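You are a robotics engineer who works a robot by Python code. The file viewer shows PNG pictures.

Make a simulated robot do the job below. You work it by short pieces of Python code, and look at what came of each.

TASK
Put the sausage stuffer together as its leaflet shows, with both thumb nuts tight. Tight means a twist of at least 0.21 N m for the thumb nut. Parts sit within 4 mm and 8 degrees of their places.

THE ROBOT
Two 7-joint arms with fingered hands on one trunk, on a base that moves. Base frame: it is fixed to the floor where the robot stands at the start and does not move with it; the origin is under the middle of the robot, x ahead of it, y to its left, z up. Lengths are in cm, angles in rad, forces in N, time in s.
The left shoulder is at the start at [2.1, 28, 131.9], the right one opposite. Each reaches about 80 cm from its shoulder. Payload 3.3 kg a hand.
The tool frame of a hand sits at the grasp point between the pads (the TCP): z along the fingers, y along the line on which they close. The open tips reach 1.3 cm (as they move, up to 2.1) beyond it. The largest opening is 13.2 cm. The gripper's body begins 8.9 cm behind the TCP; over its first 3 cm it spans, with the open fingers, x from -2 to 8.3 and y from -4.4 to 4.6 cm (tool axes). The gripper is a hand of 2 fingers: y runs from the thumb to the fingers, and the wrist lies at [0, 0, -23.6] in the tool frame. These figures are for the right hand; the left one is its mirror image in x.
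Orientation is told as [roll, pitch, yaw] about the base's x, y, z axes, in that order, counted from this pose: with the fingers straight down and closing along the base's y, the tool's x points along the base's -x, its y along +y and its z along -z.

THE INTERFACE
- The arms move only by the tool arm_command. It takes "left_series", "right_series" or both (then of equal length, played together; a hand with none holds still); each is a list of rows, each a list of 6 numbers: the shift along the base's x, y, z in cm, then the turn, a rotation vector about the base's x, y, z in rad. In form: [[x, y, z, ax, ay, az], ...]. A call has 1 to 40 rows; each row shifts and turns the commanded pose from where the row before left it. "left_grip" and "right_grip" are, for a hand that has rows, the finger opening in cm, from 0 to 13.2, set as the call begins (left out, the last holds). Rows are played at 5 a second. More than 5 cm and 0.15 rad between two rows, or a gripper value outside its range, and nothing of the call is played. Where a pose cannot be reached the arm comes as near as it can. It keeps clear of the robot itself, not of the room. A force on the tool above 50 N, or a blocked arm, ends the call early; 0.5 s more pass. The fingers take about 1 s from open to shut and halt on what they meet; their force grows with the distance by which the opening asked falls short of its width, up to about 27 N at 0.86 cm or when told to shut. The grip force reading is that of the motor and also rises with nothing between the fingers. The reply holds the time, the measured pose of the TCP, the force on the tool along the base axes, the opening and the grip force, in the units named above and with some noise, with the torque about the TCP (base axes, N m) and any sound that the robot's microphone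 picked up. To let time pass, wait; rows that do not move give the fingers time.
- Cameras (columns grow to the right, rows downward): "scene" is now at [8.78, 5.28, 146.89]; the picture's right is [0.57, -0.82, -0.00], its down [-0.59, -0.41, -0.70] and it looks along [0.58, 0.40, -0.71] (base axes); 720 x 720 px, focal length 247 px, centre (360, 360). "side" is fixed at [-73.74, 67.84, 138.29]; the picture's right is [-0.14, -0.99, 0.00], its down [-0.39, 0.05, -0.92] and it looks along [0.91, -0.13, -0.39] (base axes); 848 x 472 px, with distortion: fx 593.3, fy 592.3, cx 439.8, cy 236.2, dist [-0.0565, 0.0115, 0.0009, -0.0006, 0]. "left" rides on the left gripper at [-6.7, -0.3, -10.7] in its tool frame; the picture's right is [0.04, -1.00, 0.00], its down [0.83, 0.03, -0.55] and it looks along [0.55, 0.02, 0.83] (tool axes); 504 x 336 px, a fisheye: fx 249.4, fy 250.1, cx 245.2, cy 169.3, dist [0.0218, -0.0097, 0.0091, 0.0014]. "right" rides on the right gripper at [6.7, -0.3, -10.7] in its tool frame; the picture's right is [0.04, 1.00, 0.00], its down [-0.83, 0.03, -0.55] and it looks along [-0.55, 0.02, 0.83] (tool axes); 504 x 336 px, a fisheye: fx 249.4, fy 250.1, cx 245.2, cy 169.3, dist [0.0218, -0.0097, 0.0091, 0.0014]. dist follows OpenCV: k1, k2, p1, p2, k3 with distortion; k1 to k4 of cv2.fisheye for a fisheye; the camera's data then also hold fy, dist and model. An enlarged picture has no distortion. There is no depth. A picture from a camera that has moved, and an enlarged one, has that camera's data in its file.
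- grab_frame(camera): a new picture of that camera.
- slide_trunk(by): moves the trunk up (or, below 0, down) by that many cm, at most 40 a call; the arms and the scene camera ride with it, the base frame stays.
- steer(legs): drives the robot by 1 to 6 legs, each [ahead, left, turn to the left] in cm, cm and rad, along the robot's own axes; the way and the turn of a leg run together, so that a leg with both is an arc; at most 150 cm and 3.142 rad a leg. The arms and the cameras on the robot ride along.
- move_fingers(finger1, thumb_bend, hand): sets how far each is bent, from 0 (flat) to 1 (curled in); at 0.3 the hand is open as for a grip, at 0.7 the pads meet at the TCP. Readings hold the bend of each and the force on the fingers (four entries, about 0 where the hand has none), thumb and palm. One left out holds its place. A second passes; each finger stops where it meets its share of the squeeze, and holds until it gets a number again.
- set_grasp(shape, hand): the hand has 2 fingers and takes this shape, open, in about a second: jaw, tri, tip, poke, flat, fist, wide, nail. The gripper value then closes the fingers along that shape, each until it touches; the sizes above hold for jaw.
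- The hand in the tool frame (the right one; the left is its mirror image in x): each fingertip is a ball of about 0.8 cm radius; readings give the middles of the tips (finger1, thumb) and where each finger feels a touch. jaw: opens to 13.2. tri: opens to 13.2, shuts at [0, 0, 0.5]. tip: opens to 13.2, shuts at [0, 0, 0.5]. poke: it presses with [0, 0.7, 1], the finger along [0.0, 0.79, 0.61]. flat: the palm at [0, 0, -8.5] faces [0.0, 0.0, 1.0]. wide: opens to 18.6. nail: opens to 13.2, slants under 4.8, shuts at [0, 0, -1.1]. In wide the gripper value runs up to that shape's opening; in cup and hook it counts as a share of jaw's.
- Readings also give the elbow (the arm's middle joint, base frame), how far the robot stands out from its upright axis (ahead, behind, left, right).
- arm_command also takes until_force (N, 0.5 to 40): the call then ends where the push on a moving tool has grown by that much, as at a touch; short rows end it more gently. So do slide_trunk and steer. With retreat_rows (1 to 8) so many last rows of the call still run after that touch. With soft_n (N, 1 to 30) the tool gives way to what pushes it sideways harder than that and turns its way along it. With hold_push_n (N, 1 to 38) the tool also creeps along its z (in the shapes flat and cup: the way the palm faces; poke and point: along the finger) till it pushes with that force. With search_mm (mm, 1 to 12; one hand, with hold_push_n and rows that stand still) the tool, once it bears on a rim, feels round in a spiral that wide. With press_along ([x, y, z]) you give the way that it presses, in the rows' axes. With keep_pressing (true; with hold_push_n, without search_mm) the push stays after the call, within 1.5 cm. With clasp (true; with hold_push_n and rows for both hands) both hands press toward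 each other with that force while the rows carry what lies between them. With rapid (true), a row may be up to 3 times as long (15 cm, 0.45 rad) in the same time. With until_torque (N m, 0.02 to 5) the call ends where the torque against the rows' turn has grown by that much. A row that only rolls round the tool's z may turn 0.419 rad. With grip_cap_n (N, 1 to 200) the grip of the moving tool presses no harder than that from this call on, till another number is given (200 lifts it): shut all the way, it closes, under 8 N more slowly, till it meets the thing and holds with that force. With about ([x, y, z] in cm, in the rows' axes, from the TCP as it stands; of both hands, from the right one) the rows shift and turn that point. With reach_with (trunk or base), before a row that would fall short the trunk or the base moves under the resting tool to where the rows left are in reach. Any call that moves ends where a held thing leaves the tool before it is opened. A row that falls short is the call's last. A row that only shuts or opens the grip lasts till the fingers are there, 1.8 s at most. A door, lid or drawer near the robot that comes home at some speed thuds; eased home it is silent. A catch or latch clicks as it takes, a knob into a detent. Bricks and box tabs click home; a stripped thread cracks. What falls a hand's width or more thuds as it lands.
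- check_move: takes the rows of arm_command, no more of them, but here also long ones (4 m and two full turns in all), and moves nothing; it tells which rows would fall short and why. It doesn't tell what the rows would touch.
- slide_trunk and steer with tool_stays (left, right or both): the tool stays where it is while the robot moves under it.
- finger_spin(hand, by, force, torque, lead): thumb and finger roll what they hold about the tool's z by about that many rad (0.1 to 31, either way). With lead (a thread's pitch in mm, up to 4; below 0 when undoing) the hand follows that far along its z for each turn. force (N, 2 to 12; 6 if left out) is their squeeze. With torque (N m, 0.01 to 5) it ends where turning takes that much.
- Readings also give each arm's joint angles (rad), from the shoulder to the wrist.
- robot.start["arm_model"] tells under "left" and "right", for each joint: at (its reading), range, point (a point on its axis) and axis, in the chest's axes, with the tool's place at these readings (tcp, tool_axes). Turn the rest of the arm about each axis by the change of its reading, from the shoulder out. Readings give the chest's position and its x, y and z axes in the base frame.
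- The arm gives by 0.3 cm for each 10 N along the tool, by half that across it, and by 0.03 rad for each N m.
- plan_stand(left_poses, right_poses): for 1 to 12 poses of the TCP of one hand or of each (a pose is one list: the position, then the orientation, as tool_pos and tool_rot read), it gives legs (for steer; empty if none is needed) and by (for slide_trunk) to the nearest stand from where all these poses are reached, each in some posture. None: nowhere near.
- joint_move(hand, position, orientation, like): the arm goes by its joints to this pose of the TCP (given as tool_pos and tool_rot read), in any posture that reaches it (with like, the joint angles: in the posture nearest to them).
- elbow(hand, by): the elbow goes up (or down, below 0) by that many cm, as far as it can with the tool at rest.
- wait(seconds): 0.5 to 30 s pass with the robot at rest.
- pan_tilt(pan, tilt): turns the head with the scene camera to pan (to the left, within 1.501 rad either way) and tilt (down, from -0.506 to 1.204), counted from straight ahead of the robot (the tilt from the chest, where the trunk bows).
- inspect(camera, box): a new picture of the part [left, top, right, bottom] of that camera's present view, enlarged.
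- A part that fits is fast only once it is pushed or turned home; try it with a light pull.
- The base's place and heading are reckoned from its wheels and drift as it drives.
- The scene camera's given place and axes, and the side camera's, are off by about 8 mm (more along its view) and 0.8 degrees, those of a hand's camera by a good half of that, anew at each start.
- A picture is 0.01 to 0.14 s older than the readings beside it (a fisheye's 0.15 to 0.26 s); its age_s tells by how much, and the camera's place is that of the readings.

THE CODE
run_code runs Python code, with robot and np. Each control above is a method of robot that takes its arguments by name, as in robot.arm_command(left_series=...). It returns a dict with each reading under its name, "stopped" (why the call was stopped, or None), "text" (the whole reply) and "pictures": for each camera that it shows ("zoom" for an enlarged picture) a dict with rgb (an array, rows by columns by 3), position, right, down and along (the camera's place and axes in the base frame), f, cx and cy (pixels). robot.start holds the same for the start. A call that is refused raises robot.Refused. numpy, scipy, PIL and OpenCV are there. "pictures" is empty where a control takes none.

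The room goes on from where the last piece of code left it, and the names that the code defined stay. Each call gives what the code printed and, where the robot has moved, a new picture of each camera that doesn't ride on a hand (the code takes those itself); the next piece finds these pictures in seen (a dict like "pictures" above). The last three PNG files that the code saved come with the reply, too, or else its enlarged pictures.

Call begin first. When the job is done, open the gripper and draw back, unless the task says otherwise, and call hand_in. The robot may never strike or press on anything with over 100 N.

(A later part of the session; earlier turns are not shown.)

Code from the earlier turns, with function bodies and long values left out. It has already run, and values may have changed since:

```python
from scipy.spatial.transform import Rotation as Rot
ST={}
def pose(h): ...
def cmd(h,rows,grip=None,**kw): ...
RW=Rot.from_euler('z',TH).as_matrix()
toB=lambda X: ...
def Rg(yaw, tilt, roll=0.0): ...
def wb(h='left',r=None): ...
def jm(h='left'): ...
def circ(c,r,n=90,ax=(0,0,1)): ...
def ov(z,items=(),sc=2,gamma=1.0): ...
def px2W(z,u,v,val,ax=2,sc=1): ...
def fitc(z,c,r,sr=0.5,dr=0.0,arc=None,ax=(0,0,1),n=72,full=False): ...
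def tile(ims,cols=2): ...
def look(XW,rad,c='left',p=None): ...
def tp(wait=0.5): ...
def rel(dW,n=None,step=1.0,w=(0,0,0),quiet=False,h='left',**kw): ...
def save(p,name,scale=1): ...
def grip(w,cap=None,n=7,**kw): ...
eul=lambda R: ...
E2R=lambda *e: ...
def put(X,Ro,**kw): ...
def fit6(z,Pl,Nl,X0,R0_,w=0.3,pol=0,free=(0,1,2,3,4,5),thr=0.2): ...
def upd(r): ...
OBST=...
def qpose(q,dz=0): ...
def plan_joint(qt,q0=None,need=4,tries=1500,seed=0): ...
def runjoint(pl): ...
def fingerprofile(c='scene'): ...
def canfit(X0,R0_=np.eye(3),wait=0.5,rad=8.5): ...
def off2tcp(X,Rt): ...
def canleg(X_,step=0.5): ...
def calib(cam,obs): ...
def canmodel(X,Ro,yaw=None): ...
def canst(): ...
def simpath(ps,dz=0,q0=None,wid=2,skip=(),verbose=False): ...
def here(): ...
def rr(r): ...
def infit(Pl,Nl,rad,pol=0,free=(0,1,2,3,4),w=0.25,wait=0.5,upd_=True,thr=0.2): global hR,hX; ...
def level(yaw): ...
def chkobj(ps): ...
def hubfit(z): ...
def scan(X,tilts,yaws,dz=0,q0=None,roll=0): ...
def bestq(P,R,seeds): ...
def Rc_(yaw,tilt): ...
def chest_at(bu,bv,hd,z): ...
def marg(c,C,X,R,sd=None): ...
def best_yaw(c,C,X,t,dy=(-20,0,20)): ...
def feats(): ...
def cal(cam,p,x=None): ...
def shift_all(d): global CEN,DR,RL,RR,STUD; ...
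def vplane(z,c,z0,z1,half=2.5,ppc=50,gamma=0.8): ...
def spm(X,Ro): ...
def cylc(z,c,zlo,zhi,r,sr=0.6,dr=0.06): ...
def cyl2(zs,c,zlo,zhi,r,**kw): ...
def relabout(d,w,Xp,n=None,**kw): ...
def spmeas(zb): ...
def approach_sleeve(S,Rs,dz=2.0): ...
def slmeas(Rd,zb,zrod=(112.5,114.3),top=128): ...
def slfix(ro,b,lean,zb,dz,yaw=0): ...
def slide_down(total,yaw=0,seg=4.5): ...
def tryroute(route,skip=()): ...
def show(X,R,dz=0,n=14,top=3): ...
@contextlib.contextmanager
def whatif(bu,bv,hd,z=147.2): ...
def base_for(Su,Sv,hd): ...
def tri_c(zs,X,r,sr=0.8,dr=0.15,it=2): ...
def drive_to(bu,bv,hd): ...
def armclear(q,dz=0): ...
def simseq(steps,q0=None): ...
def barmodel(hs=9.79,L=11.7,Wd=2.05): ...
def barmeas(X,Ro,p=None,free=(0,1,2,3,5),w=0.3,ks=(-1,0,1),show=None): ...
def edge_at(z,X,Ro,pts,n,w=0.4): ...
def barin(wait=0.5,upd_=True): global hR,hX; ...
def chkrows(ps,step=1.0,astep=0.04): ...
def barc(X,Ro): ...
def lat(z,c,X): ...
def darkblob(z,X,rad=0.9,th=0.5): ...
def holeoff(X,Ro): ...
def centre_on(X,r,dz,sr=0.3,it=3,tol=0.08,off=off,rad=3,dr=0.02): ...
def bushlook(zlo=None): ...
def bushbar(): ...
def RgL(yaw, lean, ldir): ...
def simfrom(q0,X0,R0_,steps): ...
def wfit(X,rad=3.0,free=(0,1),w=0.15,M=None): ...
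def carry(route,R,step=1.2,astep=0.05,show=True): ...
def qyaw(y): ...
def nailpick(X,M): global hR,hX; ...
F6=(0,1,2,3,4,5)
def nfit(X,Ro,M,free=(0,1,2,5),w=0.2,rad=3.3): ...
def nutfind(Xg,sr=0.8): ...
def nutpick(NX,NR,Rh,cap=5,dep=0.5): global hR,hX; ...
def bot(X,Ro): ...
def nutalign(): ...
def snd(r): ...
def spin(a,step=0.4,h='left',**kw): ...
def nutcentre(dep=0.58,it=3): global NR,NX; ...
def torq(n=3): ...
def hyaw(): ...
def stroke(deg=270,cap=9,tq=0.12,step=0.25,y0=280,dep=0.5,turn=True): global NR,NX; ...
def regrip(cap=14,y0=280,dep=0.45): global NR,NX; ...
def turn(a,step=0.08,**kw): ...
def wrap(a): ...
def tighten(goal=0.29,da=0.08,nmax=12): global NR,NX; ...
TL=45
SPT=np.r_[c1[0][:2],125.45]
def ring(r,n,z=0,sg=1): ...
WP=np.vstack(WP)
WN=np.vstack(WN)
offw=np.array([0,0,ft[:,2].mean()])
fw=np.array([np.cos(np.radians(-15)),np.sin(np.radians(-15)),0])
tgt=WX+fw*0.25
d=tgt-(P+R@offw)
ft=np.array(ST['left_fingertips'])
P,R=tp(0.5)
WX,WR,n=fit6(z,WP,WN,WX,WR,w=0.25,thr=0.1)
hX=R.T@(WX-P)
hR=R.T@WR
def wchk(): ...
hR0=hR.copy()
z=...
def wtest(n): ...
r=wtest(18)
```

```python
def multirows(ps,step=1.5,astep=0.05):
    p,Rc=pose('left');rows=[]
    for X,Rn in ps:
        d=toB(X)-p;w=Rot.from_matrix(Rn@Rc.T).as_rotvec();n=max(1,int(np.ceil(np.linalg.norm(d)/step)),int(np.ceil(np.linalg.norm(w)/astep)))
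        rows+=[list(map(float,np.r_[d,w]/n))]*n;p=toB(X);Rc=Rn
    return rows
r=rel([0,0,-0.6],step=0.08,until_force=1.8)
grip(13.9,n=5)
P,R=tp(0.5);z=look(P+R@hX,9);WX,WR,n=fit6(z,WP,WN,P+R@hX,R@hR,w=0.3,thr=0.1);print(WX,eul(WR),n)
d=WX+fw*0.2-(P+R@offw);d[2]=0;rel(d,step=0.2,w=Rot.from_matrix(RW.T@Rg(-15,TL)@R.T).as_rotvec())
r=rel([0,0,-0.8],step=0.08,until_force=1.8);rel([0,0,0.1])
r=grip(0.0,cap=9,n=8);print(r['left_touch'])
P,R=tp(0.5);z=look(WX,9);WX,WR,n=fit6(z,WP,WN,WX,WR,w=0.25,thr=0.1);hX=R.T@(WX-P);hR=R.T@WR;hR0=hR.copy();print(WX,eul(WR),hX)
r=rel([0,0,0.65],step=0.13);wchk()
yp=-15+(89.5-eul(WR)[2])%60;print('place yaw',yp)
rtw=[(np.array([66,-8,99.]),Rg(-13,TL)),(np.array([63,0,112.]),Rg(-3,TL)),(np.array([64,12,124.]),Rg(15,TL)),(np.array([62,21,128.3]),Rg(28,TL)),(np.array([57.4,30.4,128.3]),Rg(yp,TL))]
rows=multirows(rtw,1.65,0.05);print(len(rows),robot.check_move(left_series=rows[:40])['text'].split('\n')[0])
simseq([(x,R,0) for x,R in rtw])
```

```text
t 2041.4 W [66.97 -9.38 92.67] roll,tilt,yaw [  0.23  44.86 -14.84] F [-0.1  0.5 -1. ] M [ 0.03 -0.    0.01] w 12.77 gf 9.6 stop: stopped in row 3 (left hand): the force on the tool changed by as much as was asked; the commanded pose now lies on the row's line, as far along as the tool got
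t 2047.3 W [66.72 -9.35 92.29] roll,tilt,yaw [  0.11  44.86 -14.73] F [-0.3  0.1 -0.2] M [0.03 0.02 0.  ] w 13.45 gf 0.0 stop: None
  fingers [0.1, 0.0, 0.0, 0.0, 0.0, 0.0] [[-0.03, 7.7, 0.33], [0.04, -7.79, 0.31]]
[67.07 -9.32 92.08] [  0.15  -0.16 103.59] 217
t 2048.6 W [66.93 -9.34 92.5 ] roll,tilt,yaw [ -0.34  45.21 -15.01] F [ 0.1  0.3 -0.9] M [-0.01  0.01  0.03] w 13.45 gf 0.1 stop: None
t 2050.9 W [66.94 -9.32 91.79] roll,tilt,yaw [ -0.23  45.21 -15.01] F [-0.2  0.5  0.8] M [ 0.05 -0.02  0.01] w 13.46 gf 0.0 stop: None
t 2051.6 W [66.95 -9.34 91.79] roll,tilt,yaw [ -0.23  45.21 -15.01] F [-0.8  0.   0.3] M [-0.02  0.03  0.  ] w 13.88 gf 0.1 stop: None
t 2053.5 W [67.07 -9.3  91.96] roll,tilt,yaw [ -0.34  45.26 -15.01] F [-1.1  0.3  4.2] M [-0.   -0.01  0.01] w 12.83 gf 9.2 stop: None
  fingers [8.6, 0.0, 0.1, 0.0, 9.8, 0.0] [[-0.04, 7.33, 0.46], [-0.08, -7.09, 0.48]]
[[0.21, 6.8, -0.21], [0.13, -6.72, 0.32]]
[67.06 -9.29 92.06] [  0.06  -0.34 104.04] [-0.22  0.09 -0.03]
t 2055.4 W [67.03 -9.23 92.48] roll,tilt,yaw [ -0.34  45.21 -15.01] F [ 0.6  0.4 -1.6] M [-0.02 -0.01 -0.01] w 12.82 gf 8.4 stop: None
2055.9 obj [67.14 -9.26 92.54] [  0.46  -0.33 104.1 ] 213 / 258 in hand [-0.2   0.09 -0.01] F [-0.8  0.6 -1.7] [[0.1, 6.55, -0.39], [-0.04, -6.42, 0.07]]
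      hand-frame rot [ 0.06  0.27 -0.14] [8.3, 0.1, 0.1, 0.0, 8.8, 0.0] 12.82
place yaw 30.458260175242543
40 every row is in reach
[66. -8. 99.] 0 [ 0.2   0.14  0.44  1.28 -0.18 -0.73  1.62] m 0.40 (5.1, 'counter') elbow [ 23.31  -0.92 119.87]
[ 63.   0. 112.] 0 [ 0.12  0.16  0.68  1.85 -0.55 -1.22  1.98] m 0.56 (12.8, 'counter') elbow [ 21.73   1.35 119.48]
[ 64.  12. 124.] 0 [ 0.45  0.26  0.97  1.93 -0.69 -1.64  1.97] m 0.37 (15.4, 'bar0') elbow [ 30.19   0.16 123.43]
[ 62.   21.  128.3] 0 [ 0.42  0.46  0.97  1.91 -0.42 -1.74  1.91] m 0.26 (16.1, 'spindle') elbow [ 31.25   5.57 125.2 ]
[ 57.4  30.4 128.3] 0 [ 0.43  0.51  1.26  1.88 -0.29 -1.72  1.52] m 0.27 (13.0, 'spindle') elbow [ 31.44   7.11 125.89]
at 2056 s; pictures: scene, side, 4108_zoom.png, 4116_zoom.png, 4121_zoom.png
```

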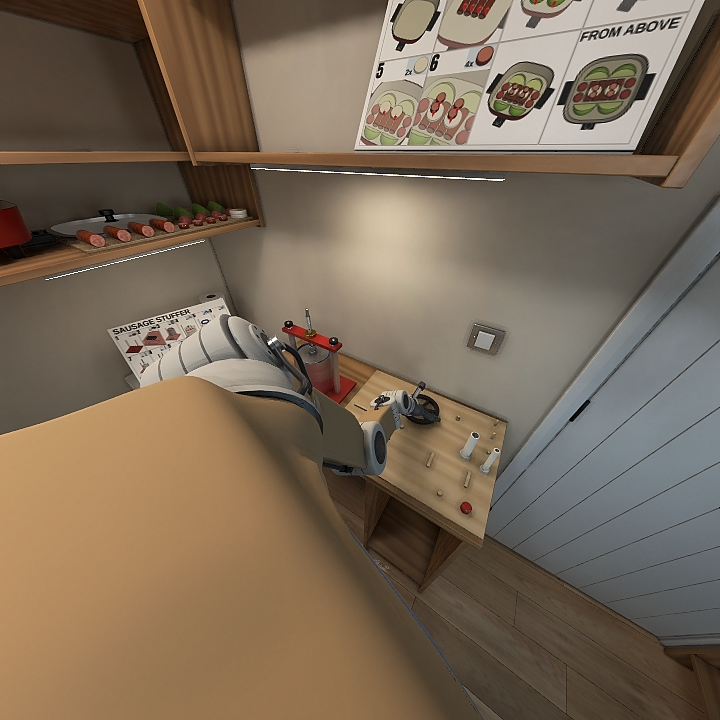

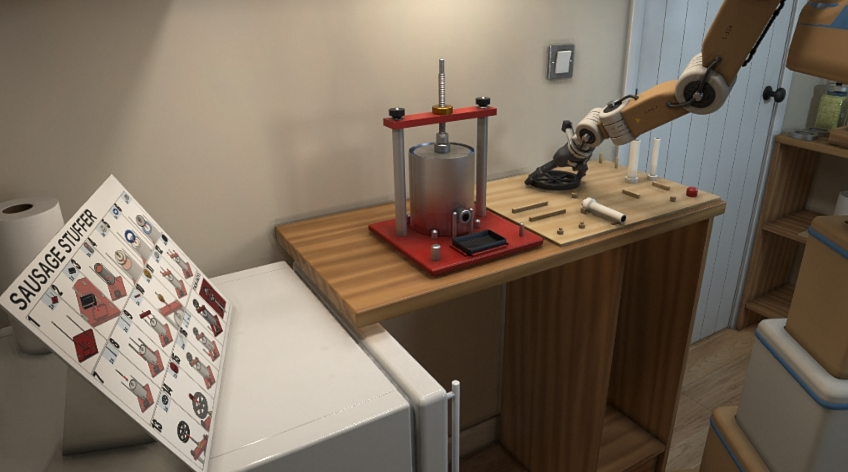

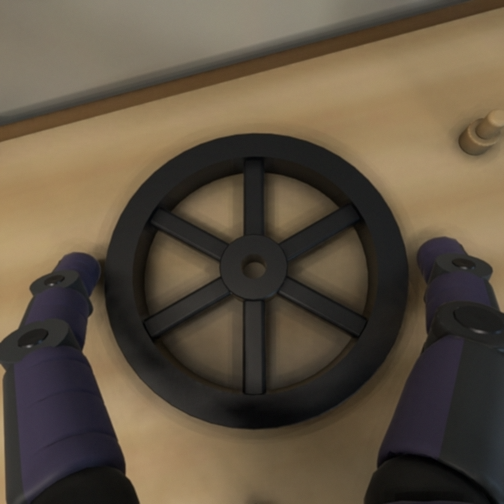

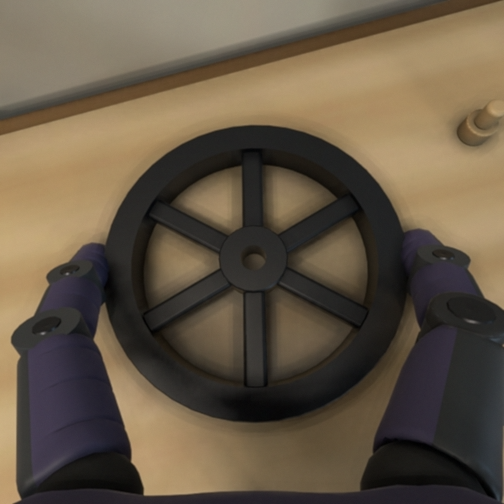

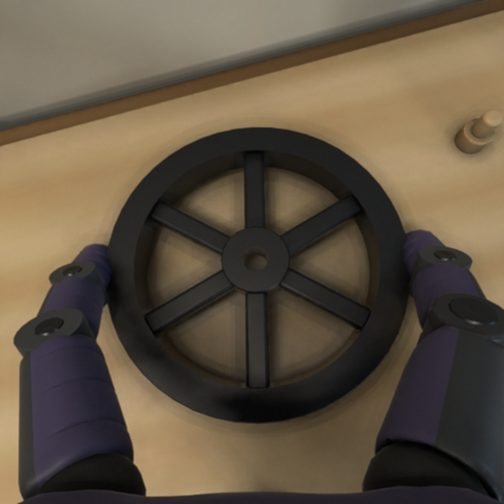

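```python
r=cmd('left',rows);wb('left',r);snd(r);jm()
if not r['stopped']:
    z,X,Ro=wchk()
    ph=eul(Ro)[2];WY=89.5+round((ph-89.5)/60)*60;print('target yaw',WY)
    put(SPT+[0,0,2.05],E2R(0,0,WY),step=0.4,astep=0.02,until_force=2.5)
    z,X,Ro=wchk()
    zh=look(X,2.2);zsd=look(X,8,'side')
    save(tile([ov(z,[WP@Ro.T+X],sc=1.5,gamma=0.6),ov(zh,[circ(SPT,0.35,30),circ(X,0.55,30),circ(X-[0,0,1.45],0.55,30)],sc=1.5,gamma=0.7)]),'a.png');save(ov(zsd,[],sc=1.5,gamma=0.7),'b.png')
```

```text
t 2064.4 W [ 57.37  30.58 128.22] roll,tilt,yaw [ 0.69 45.21 30.37] F [-0.2  0.2 -1.1] M [ 0.05 -0.01  0.01] w 12.75 gf 8.9 stop: None
q [ 0.23  0.59  1.02  1.89  0.5  -1.74  1.1 ] margin [1.39 0.99 1.55 0.62 0.96 0.26 1.9 ] elbow [ 28.96  11.01 125.38] chest z 147.34
2064.9 obj [ 57.28  30.71 128.38] [  1.08  -0.92 150.41] 209 / 258 in hand [-0.19  0.13  0.01] F [-1.   0.  -1.2] [[0.04, 6.48, -0.28], [-0.05, -6.4, 0.22]]
      hand-frame rot [ 0.04  0.79 -0.48] [8.4, 0.0, 0.0, 0.1, 8.8, 0.1] 12.75
target yaw 149.5
t 2066.6 W [ 57.57  30.13 127.43] roll,tilt,yaw [ 0.06 46.47 29.85] F [ 1.2  0.  -0.5] M [-0.    0.02  0.02] w 12.75 gf 8.7 stop: None
2067.1 obj [ 57.5   30.15 127.52] [ -0.33  -0.05 149.31] 216 / 258 in hand [-0.19  0.13  0.01] F [-0.2 -0.1 -1.8] [[0.07, 6.61, -0.3], [-0.05, -6.38, 0.2]]
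      hand-frame rot [ 0.06  0.76 -0.42] [8.4, 0.1, 0.1, 0.0, 8.7, 0.1] 12.75
at 2067 s; pictures: scene, side, a.png, b.png
```

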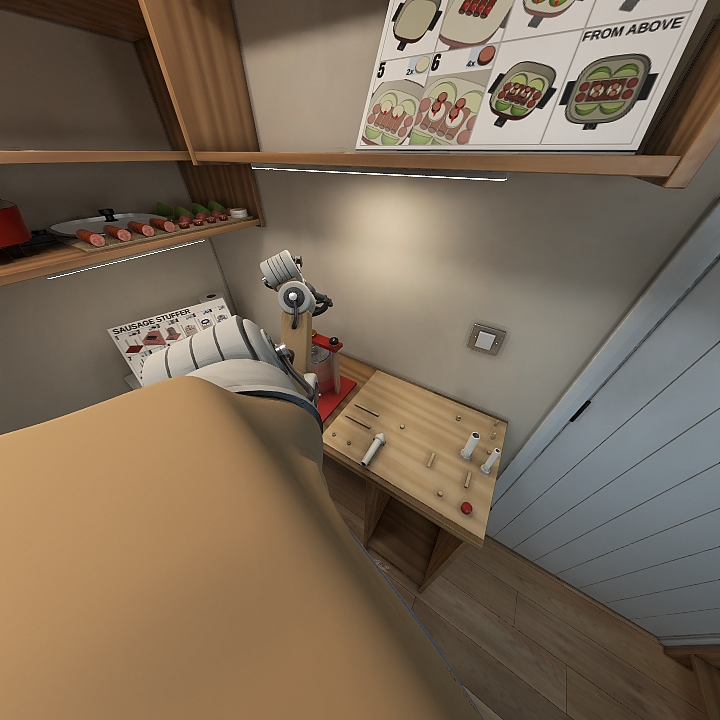

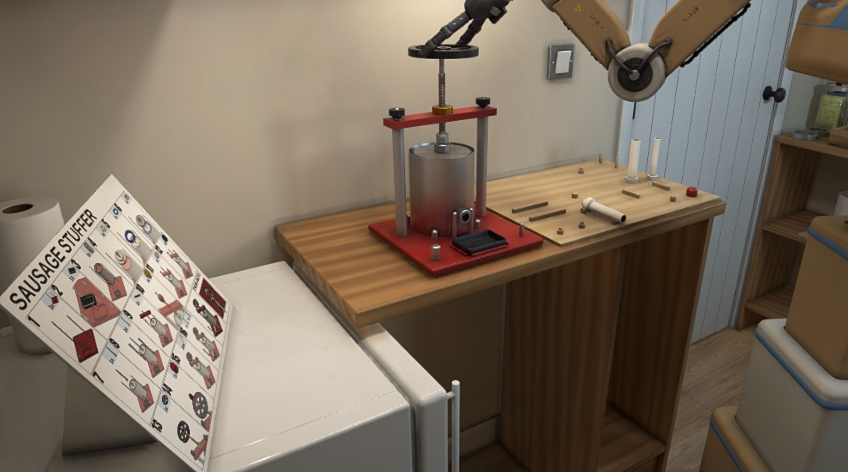

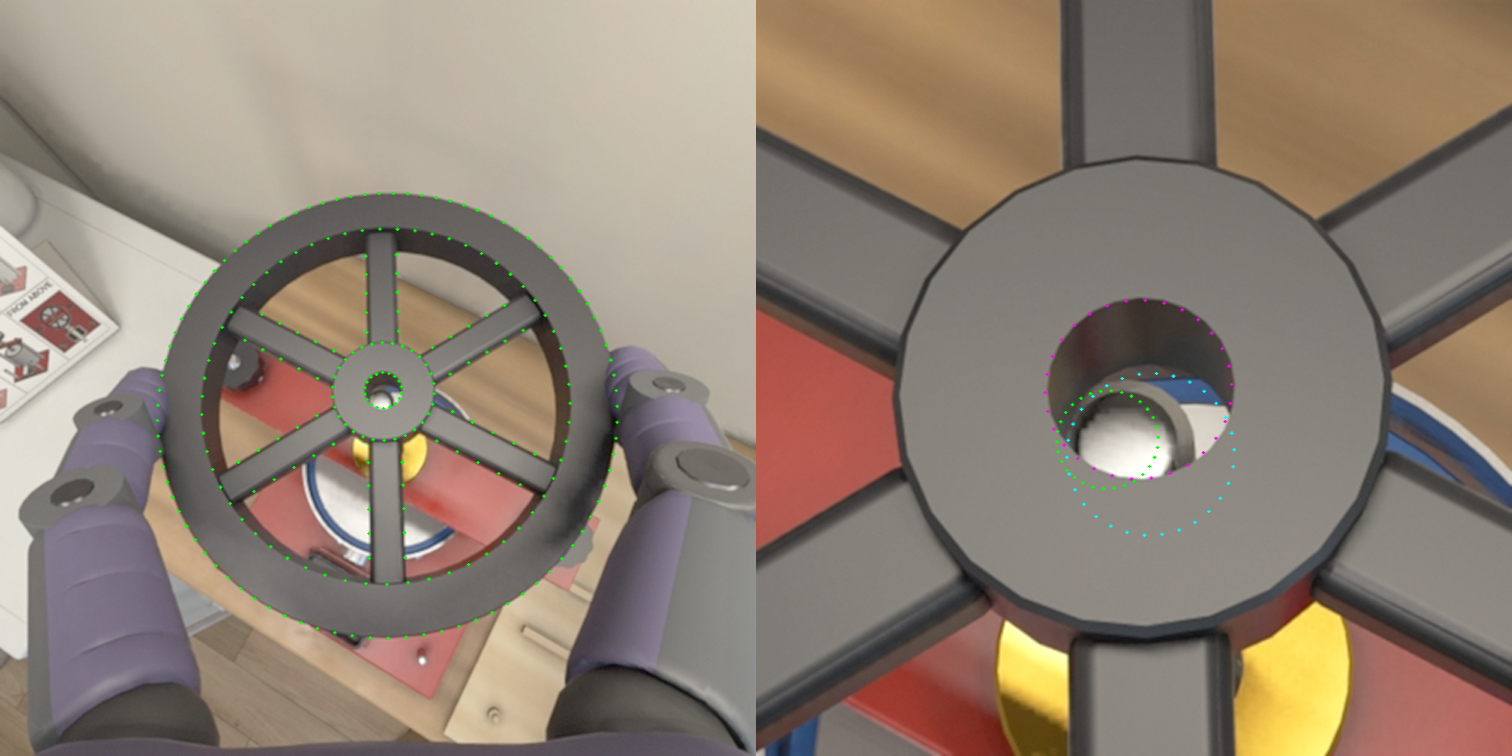

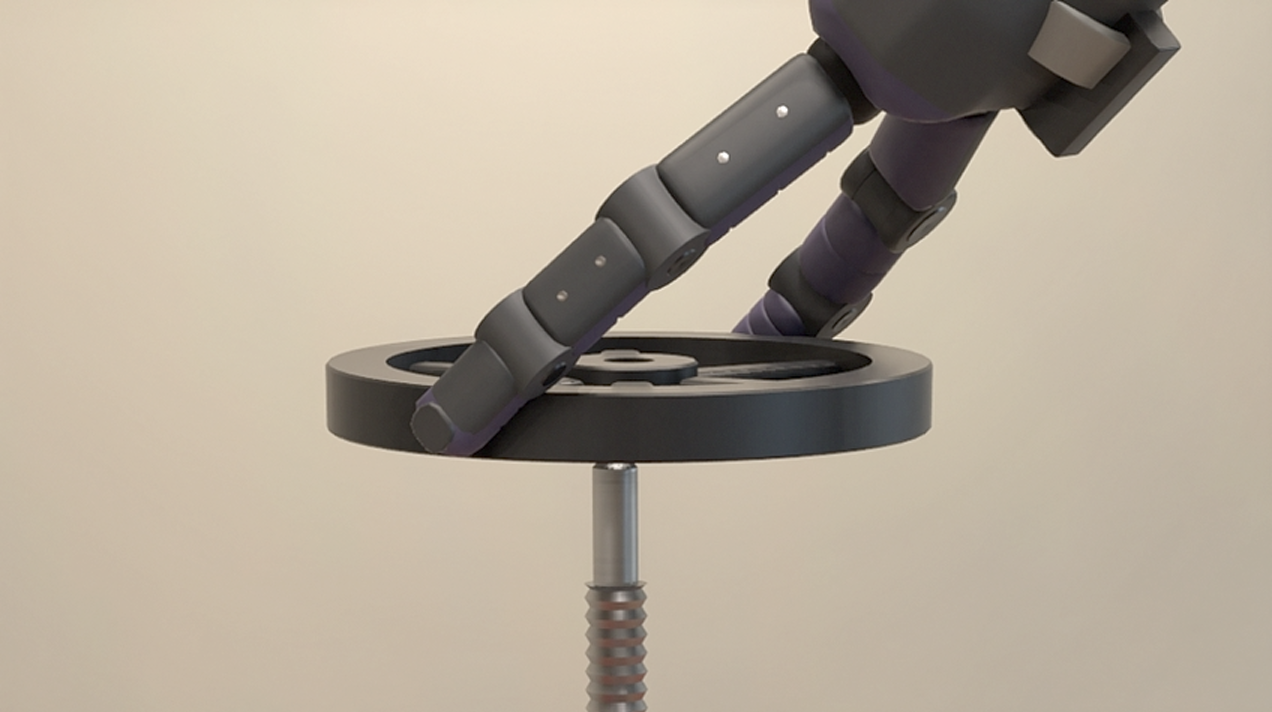

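```python
def tipfit(zh,c0):
    best=fitc(zh,c0,0.35,sr=0.15,dr=0.0,arc=(-70,130),n=50);return best
c0=px2W(zh,372,442,125.45,sc=1.5);print(c0);ct=tipfit(zh,c0);print(ct,'d',ct[0][:2]-X[:2])
for it in range(3):
    d=np.r_[ct[0][:2]-X[:2],(125.45+1.45+0.35)-X[2]]
    if np.abs(d[:2]).max()<0.05: break
    wv=Rot.from_matrix(E2R(0,0,WY)@Ro.T).as_rotvec()
    r=rel(d,step=0.15,w=wv if np.linalg.norm(wv)>0.008 else (0,0,0),until_force=2.5,quiet=True)
    z,X,Ro=infit(WP,WN,9,free=F6,thr=0.1);zh=look(X,2.2);ct=tipfit(zh,ct[0]);print(ct,'d',ct[0][:2]-X[:2])
zsd=look(X,8,'side')
save(ov(zh,[circ(ct[0],0.35,30),circ(X,0.55,30),circ(X-[0,0,1.45],0.55,30)],sc=1.5,gamma=0.7),'a.png');save(ov(zsd,[],sc=1.5,gamma=0.7),'b.png')
```

```text
[ 57.64  30.43 125.45]
(array([ 57.64,  30.46, 125.45]), 0.35, 38) d [0.14 0.31]
2068.7 obj [ 57.66  30.57 127.03] [ -0.25  -0.04 149.43] 207 / 258 in hand [-0.19  0.13  0.01] F [ 0.1 -0.  -1.1] [[0.08, 6.56, -0.33], [0.01, -6.36, 0.18]]
(array([ 57.66,  30.48, 125.45]), 0.35, 26) d [ 0.   -0.09]
2069.9 obj [ 57.66  30.36 127.3 ] [ -0.28   0.04 149.3 ] 211 / 258 in hand [-0.19  0.13  0.01] F [ 0.2 -0.3 -1.7] [[0.0, 6.6, -0.23], [0.06, -6.35, 0.2]]
(array([ 57.66,  30.38, 125.45]), 0.35, 27) d [-0.    0.02]
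at 2070 s; pictures: scene, side, a.png, b.png
```

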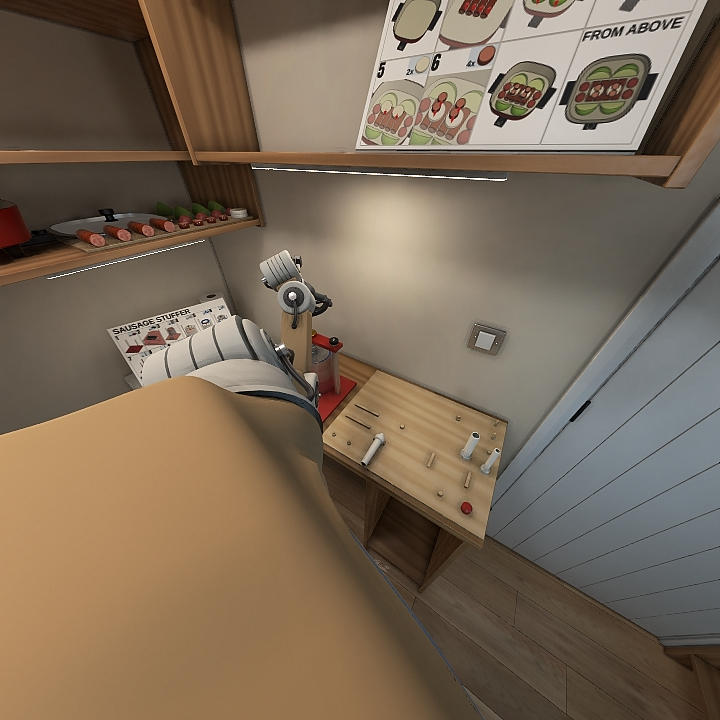

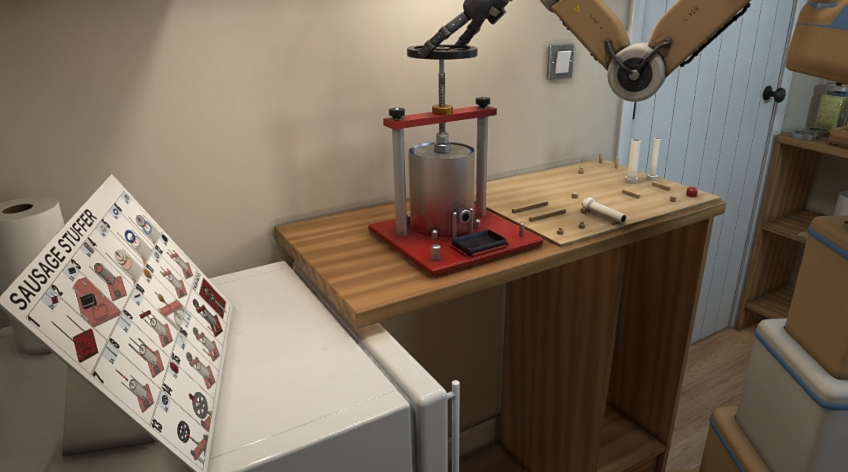

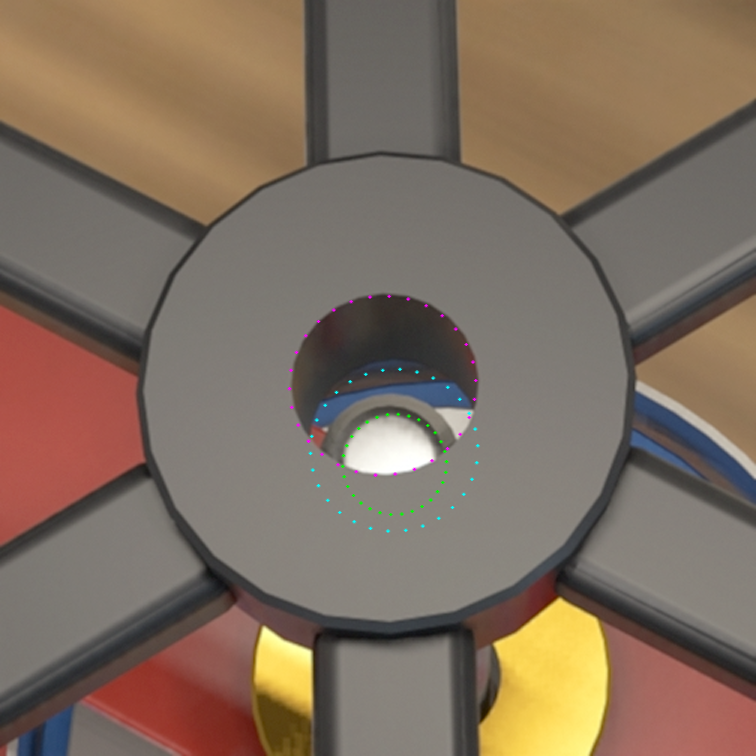

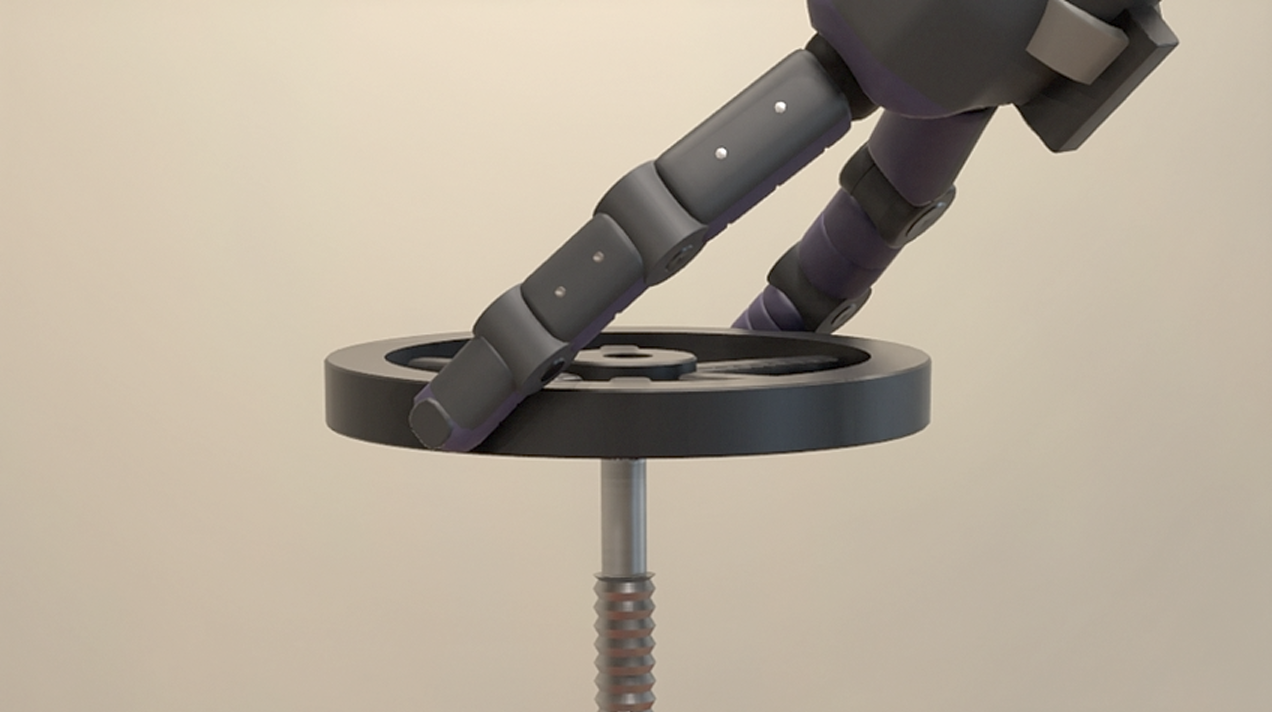

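```python
r=rel([0,0,-1.2],step=0.1,until_force=2.5)
z,X,Ro=infit(WP,WN,9,free=F6,thr=0.1)
if not r['stopped']:
    r=rel([0,0,-2.4],step=0.12,until_force=2.5)
    z,X,Ro=infit(WP,WN,9,free=F6,thr=0.1)
zh=look(X,2.2);zsd=look(X,8,'side')
save(ov(zh,[],sc=1.5,gamma=0.7),'a.png');save(ov(zsd,[],sc=1.5,gamma=0.7),'b.png')
```

```text
t 2072.7 W [ 57.62  30.3  126.02] roll,tilt,yaw [ 0.06 46.47 29.79] F [ 0.7  1.1 -0.3] M [-0.02 -0.   -0.04] w 12.74 gf 9.3 stop: None
2073.2 obj [ 57.67  30.46 126.16] [ -1.69   0.7  149.33] 214 / 258 in hand [-0.2   0.17  0.  ] F [0.3 1.5 0.5] [[0.04, 6.72, -0.29], [0.07, -6.28, 0.18]]
t 2077.9 W [ 57.62  30.42 124.02] roll,tilt,yaw [ 0.11 46.47 29.62] F [ 0.3 -0.6 -0.5] M [-0.01  0.    0.01] w 12.75 gf 8.7 stop: stopped in row 20 (left hand): the force on the tool changed by as much as was asked; the commanded pose now lies on the row's line, as far along as the tool got
2078.4 obj [ 57.75  30.49 124.06] [  0.02  -0.11 149.57] 207 / 258 in hand [-0.17  0.16  0.02] F [ 0.3  0.2 -0.7] [[0.12, 6.66, -0.3], [0.06, -6.23, 0.16]]
at 2078 s; pictures: scene, side, a.png, b.png
```

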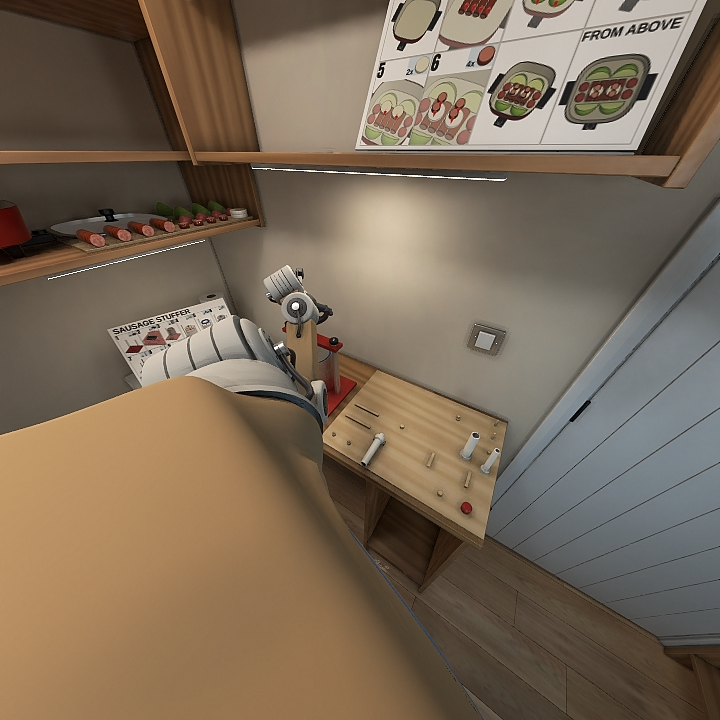

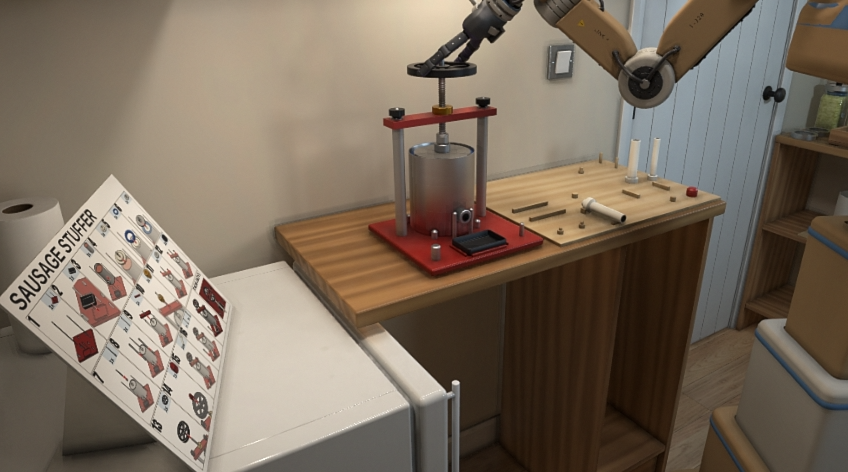

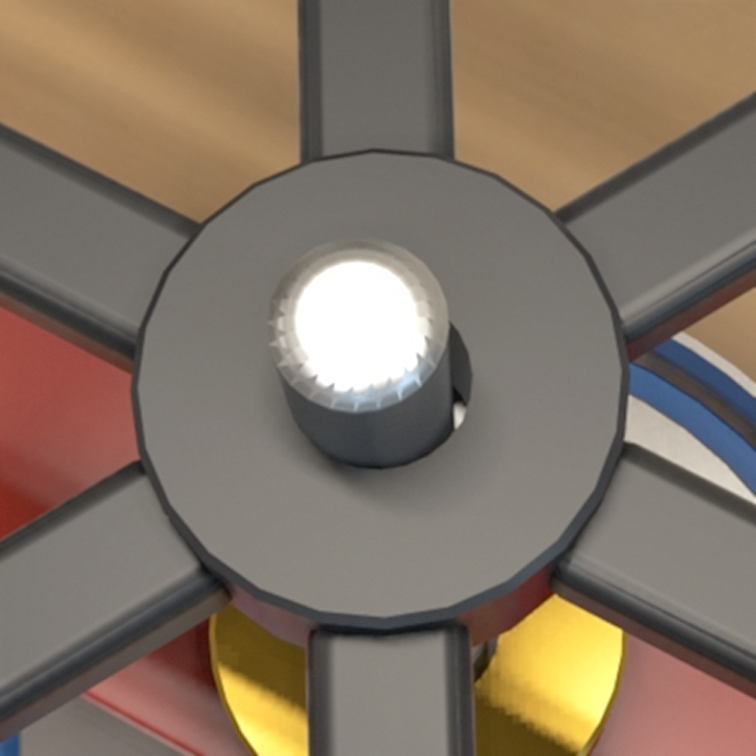

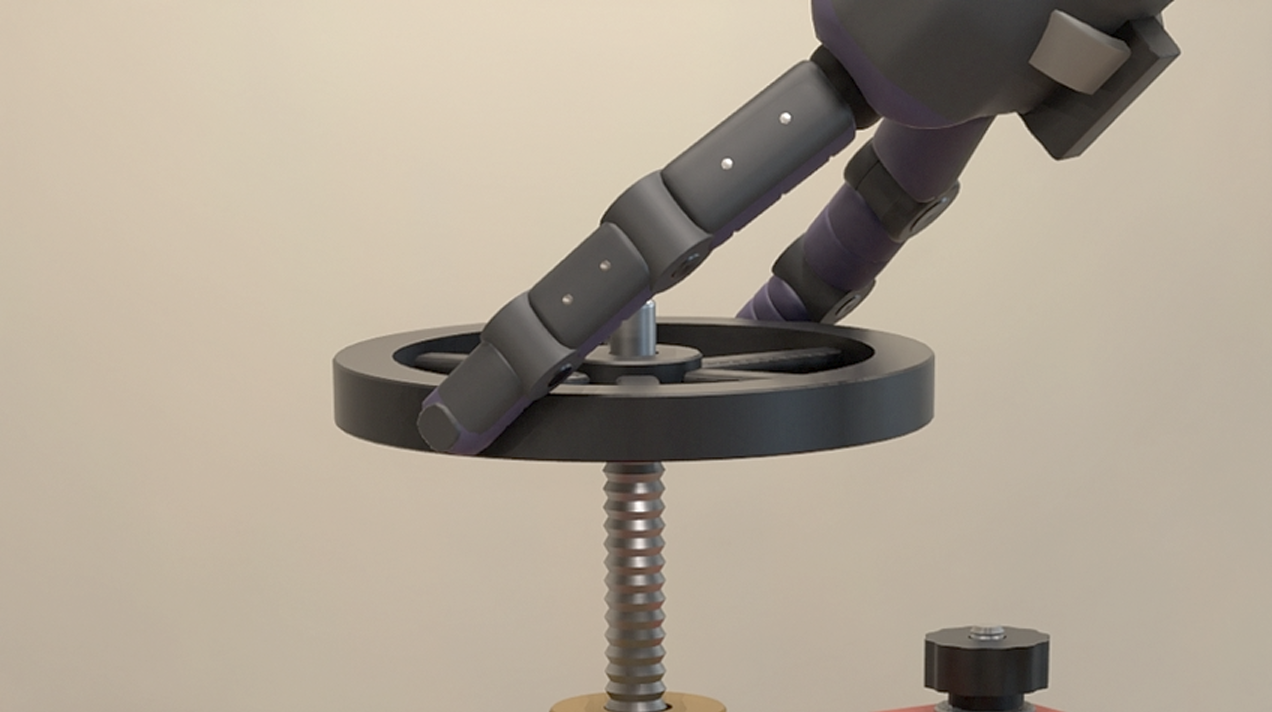

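```python
r=rel([0,0,-0.4],step=0.06,until_force=3)
z,X,Ro=infit(WP,WN,9,free=F6,thr=0.1)
grip(15.0,n=6)
P,R=tp(0.5);z=look(X,9);WX,WR,n=fit6(z,WP,WN,X,Ro,w=0.25,thr=0.1);print('released',WX,eul(WR),n)
rel([-1.0,-0.6,4.0],step=0.8,until_force=3)
P,R=tp(0.5);z=look(WX,9);WX,WR,n=fit6(z,WP,WN,WX,WR,w=0.25,thr=0.1);print('clear',WX,eul(WR),n)
zsd=look(WX,8,'side')
save(ov(z,[WP@WR.T+WX],sc=1.5,gamma=0.7),'a.png');save(ov(zsd,[],sc=1.5,gamma=0.7),'b.png')
```

```text
t 2079.7 W [ 57.59  30.43 124.02] roll,tilt,yaw [ 0.11 46.47 29.85] F [-0.3 -0.6  0.5] M [-0.   -0.01 -0.01] w 12.74 gf 9.1 stop: stopped in row 4 (left hand): the force on the tool changed by as much as was asked; the commanded pose now lies on the row's line, as far along as the tool got
2080.2 obj [ 57.72  30.51 124.07] [  0.15  -0.12 149.53] 211 / 258 in hand [-0.18  0.16  0.02] F [-0.4 -0.2  0.4] [[0.11, 6.71, -0.3], [-0.03, -6.27, 0.21]]
t 2082.6 W [ 57.59  30.38 124.01] roll,tilt,yaw [ 0.11 46.47 29.85] F [0.5 0.6 0.4] M [-0.01  0.01  0.  ] w 15.0 gf 0.1 stop: None
  fingers [0.0, 0.0, 0.1, 0.0, 0.1, 0.1] [[0.03, 8.25, 0.01], [-0.09, -8.3, -0.15]]
released [ 57.73  30.5  124.07] [  0.15  -0.09 150.16] 214
t 2085.3 W [ 56.84  29.78 128.06] roll,tilt,yaw [ 0.17 46.58 29.79] F [ 0.4 -0.2 -0.5] M [-0.03  0.01 -0.03] w 15.0 gf 0.2 stop: None
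clear [ 57.62  30.64 124.19] [ -0.02  -0.13 150.19] 204
at 2086 s; pictures: scene, side, a.png, b.png
```

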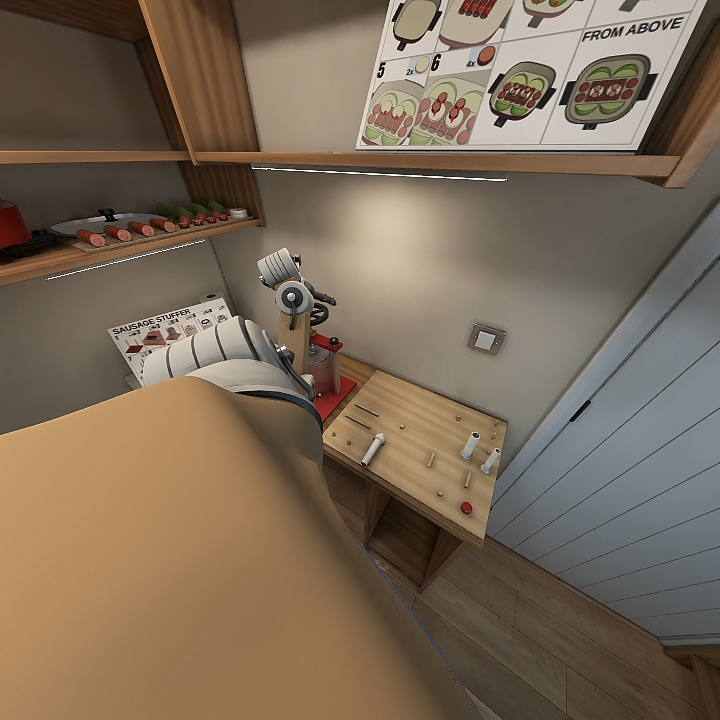

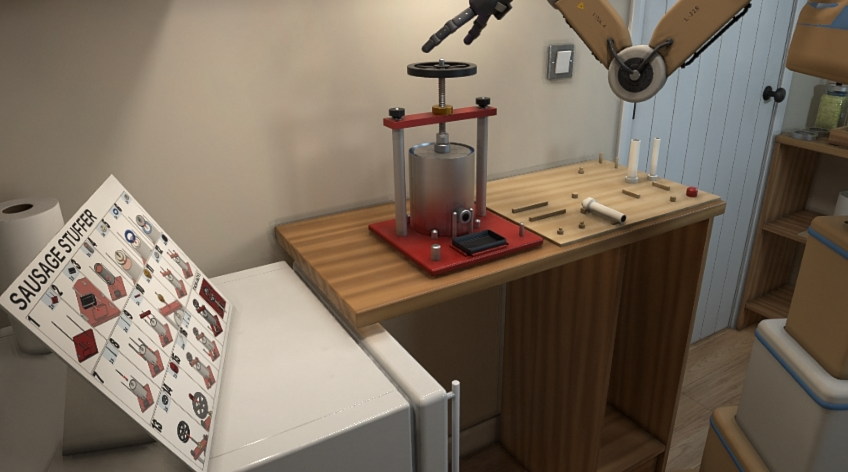

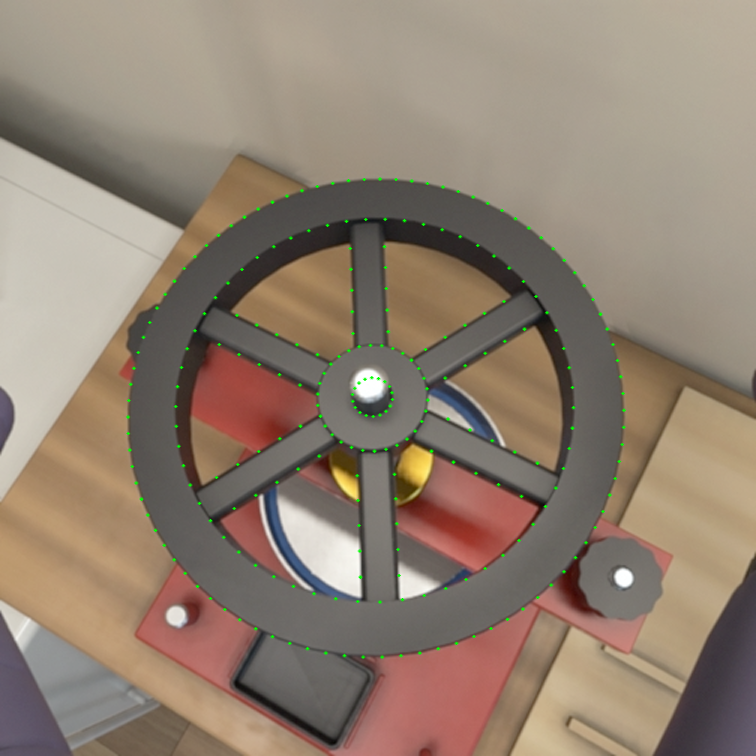

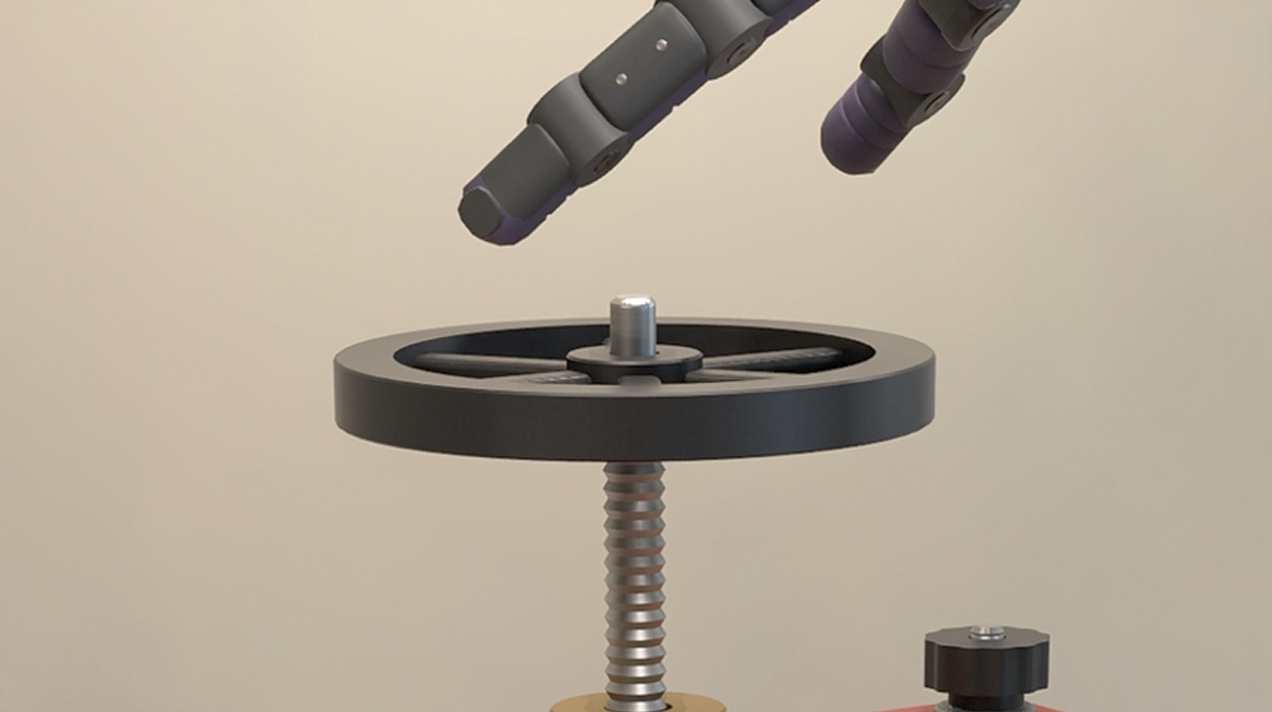

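```python
OBST['wheel']=((57.62,30.6),6.6,124.3)
rel([0,0,1.0],step=0.5)
upd(robot.set_grasp(shape='jaw',hand='left'));grip(4.6,cap=200)
CAP=np.array([42.76,-30.72,92.7])
zc=look(CAP-[0,0,1],3,'scene');zc2=look(CAP-[0,0,1],3,'side');save(tile([zc['rgb'],zc2['rgb']]),'a.png')
for y in (-45,-30,-15):
    print(y)
    rtc=[(np.array([62,21,129.]),Rg(27,TL)),(np.array([64,10,124.]),Rg(13,TL)),(np.array([60,-6,112.]),Rg(-10,TL)),(np.array([48,-22,106.]),Rg((y-10)/2,TL)),(CAP+[0,0,6],Rg(y,TL)),(CAP+[-0.3,0.2,-0.7],Rg(y,TL))]
    simseq([(x,R,0) for x,R in rtc]);chkrows(rtc,2.7,0.1)
```

```text
t 2086.5 W [ 56.66  29.67 128.93] roll,tilt,yaw [ 0.23 46.47 29.74] F [-0.3 -0.3 -0.3] M [-0.    0.04 -0.01] w 15.0 gf 0.1 stop: None
t 2090.6 W [ 56.67  29.66 128.92] roll,tilt,yaw [ 0.06 46.52 29.79] F [ 0.2 -0.5  0.5] M [ 0.04  0.02 -0.03] w 4.61 gf 0.1 stop: None
  fingers [0.1, 0.1, 0.1, 0.0, 0.1, 0.0] [[-0.02, 3.11, 0.49], [-0.01, -3.11, 0.44]]
-45
[ 62.  21. 129.] 0 [ 0.27  0.58  0.74  1.92  0.32 -1.76  1.5 ] m 0.25 (12.0, 'wheel') elbow [ 29.92   9.39 125.59]
[ 64.  10. 124.] 0 [ 0.3   0.34  0.63  1.98  0.21 -1.64  1.47] m 0.26 (13.6, 'wheel') elbow [ 28.2    3.19 122.43]
[ 60.  -6. 112.] 0 [ 0.19 -0.16  0.69  1.99 -0.14 -1.29  1.32] m 0.24 (16.6, 'wheel') elbow [ 18.67  -7.58 119.27]
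[ 48. -22. 106.] 0 [-0.17  0.26 -0.29  2.04  0.29 -1.07  1.74] m 0.30 (17.6, 'counter') elbow [ 15.33   5.37 118.98]
[ 42.76 -30.72  98.7 ] 0 [-0.12  0.19 -0.41  1.74  0.06 -0.79  1.76] m 0.51 (10.4, 'counter') elbow [ 15.33   2.93 118.51]
[ 42.46 -30.52  92.  ] 0 [-0.07  0.19 -0.48  1.45  0.1  -0.54  1.8 ] m 0.59 (3.9, 'counter') elbow [ 16.28   1.98 118.46]
33 rows: every row is in reach
-30
[ 62.  21. 129.] 0 [ 0.27  0.58  0.74  1.92  0.32 -1.76  1.5 ] m 0.25 (12.0, 'wheel') elbow [ 29.92   9.39 125.59]
[ 64.  10. 124.] 0 [ 0.3   0.34  0.63  1.98  0.21 -1.64  1.47] m 0.26 (13.6, 'wheel') elbow [ 28.2    3.19 122.43]
[ 60.  -6. 112.] 0 [ 0.19 -0.16  0.69  1.99 -0.14 -1.29  1.32] m 0.24 (16.6, 'wheel') elbow [ 18.67  -7.58 119.27]
[ 48. -22. 106.] 0 [-0.03  0.34 -0.61  2.    0.85 -1.11  1.6 ] m 0.34 (17.6, 'counter') elbow [ 19.     4.87 119.32]
[ 42.76 -30.72  98.7 ] 0 [-0.01  0.19 -0.74  1.68  0.65 -0.85  1.74] m 0.56 (10.7, 'counter') elbow [ 16.94   0.78 118.41]
[ 42.46 -30.52  92.  ] 0 [ 0.03  0.18 -0.8   1.38  0.54 -0.64  1.97] m 0.58 (4.5, 'counter') elbow [ 17.71  -0.02 118.46]
33 rows: every row is in reach
-15
[ 62.  21. 129.] 0 [ 0.27  0.58  0.74  1.92  0.32 -1.76  1.5 ] m 0.25 (12.0, 'wheel') elbow [ 29.92   9.39 125.59]
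[ 64.  10. 124.] 0 [ 0.3   0.34  0.63  1.98  0.21 -1.64  1.47] m 0.26 (13.6, 'wheel') elbow [ 28.2    3.19 122.43]
[ 60.  -6. 112.] 0 [ 0.19 -0.16  0.69  1.99 -0.14 -1.29  1.32] m 0.24 (16.6, 'wheel') elbow [ 18.67  -7.58 119.27]
[ 48. -22. 106.] 0 [ 0.02  0.17 -0.64  1.93  1.22 -1.04  1.28] m 0.24 (17.6, 'counter') elbow [ 17.83  -0.07 118.48]
[ 42.76 -30.72  98.7 ] 0 [ 0.07  0.01 -0.84  1.51  1.07 -0.83  1.64] m 0.34 (11.0, 'counter') elbow [ 16.04  -4.86 118.46]
[ 42.46 -30.52  92.  ] 0 [ 0.19  0.12 -1.11  1.2   0.87 -0.82  2.22] m 0.43 (5.0, 'counter') elbow [ 20.03  -4.14 118.99]
33 rows: every row is in reach
at 2091 s; pictures: scene, side, a.png
```

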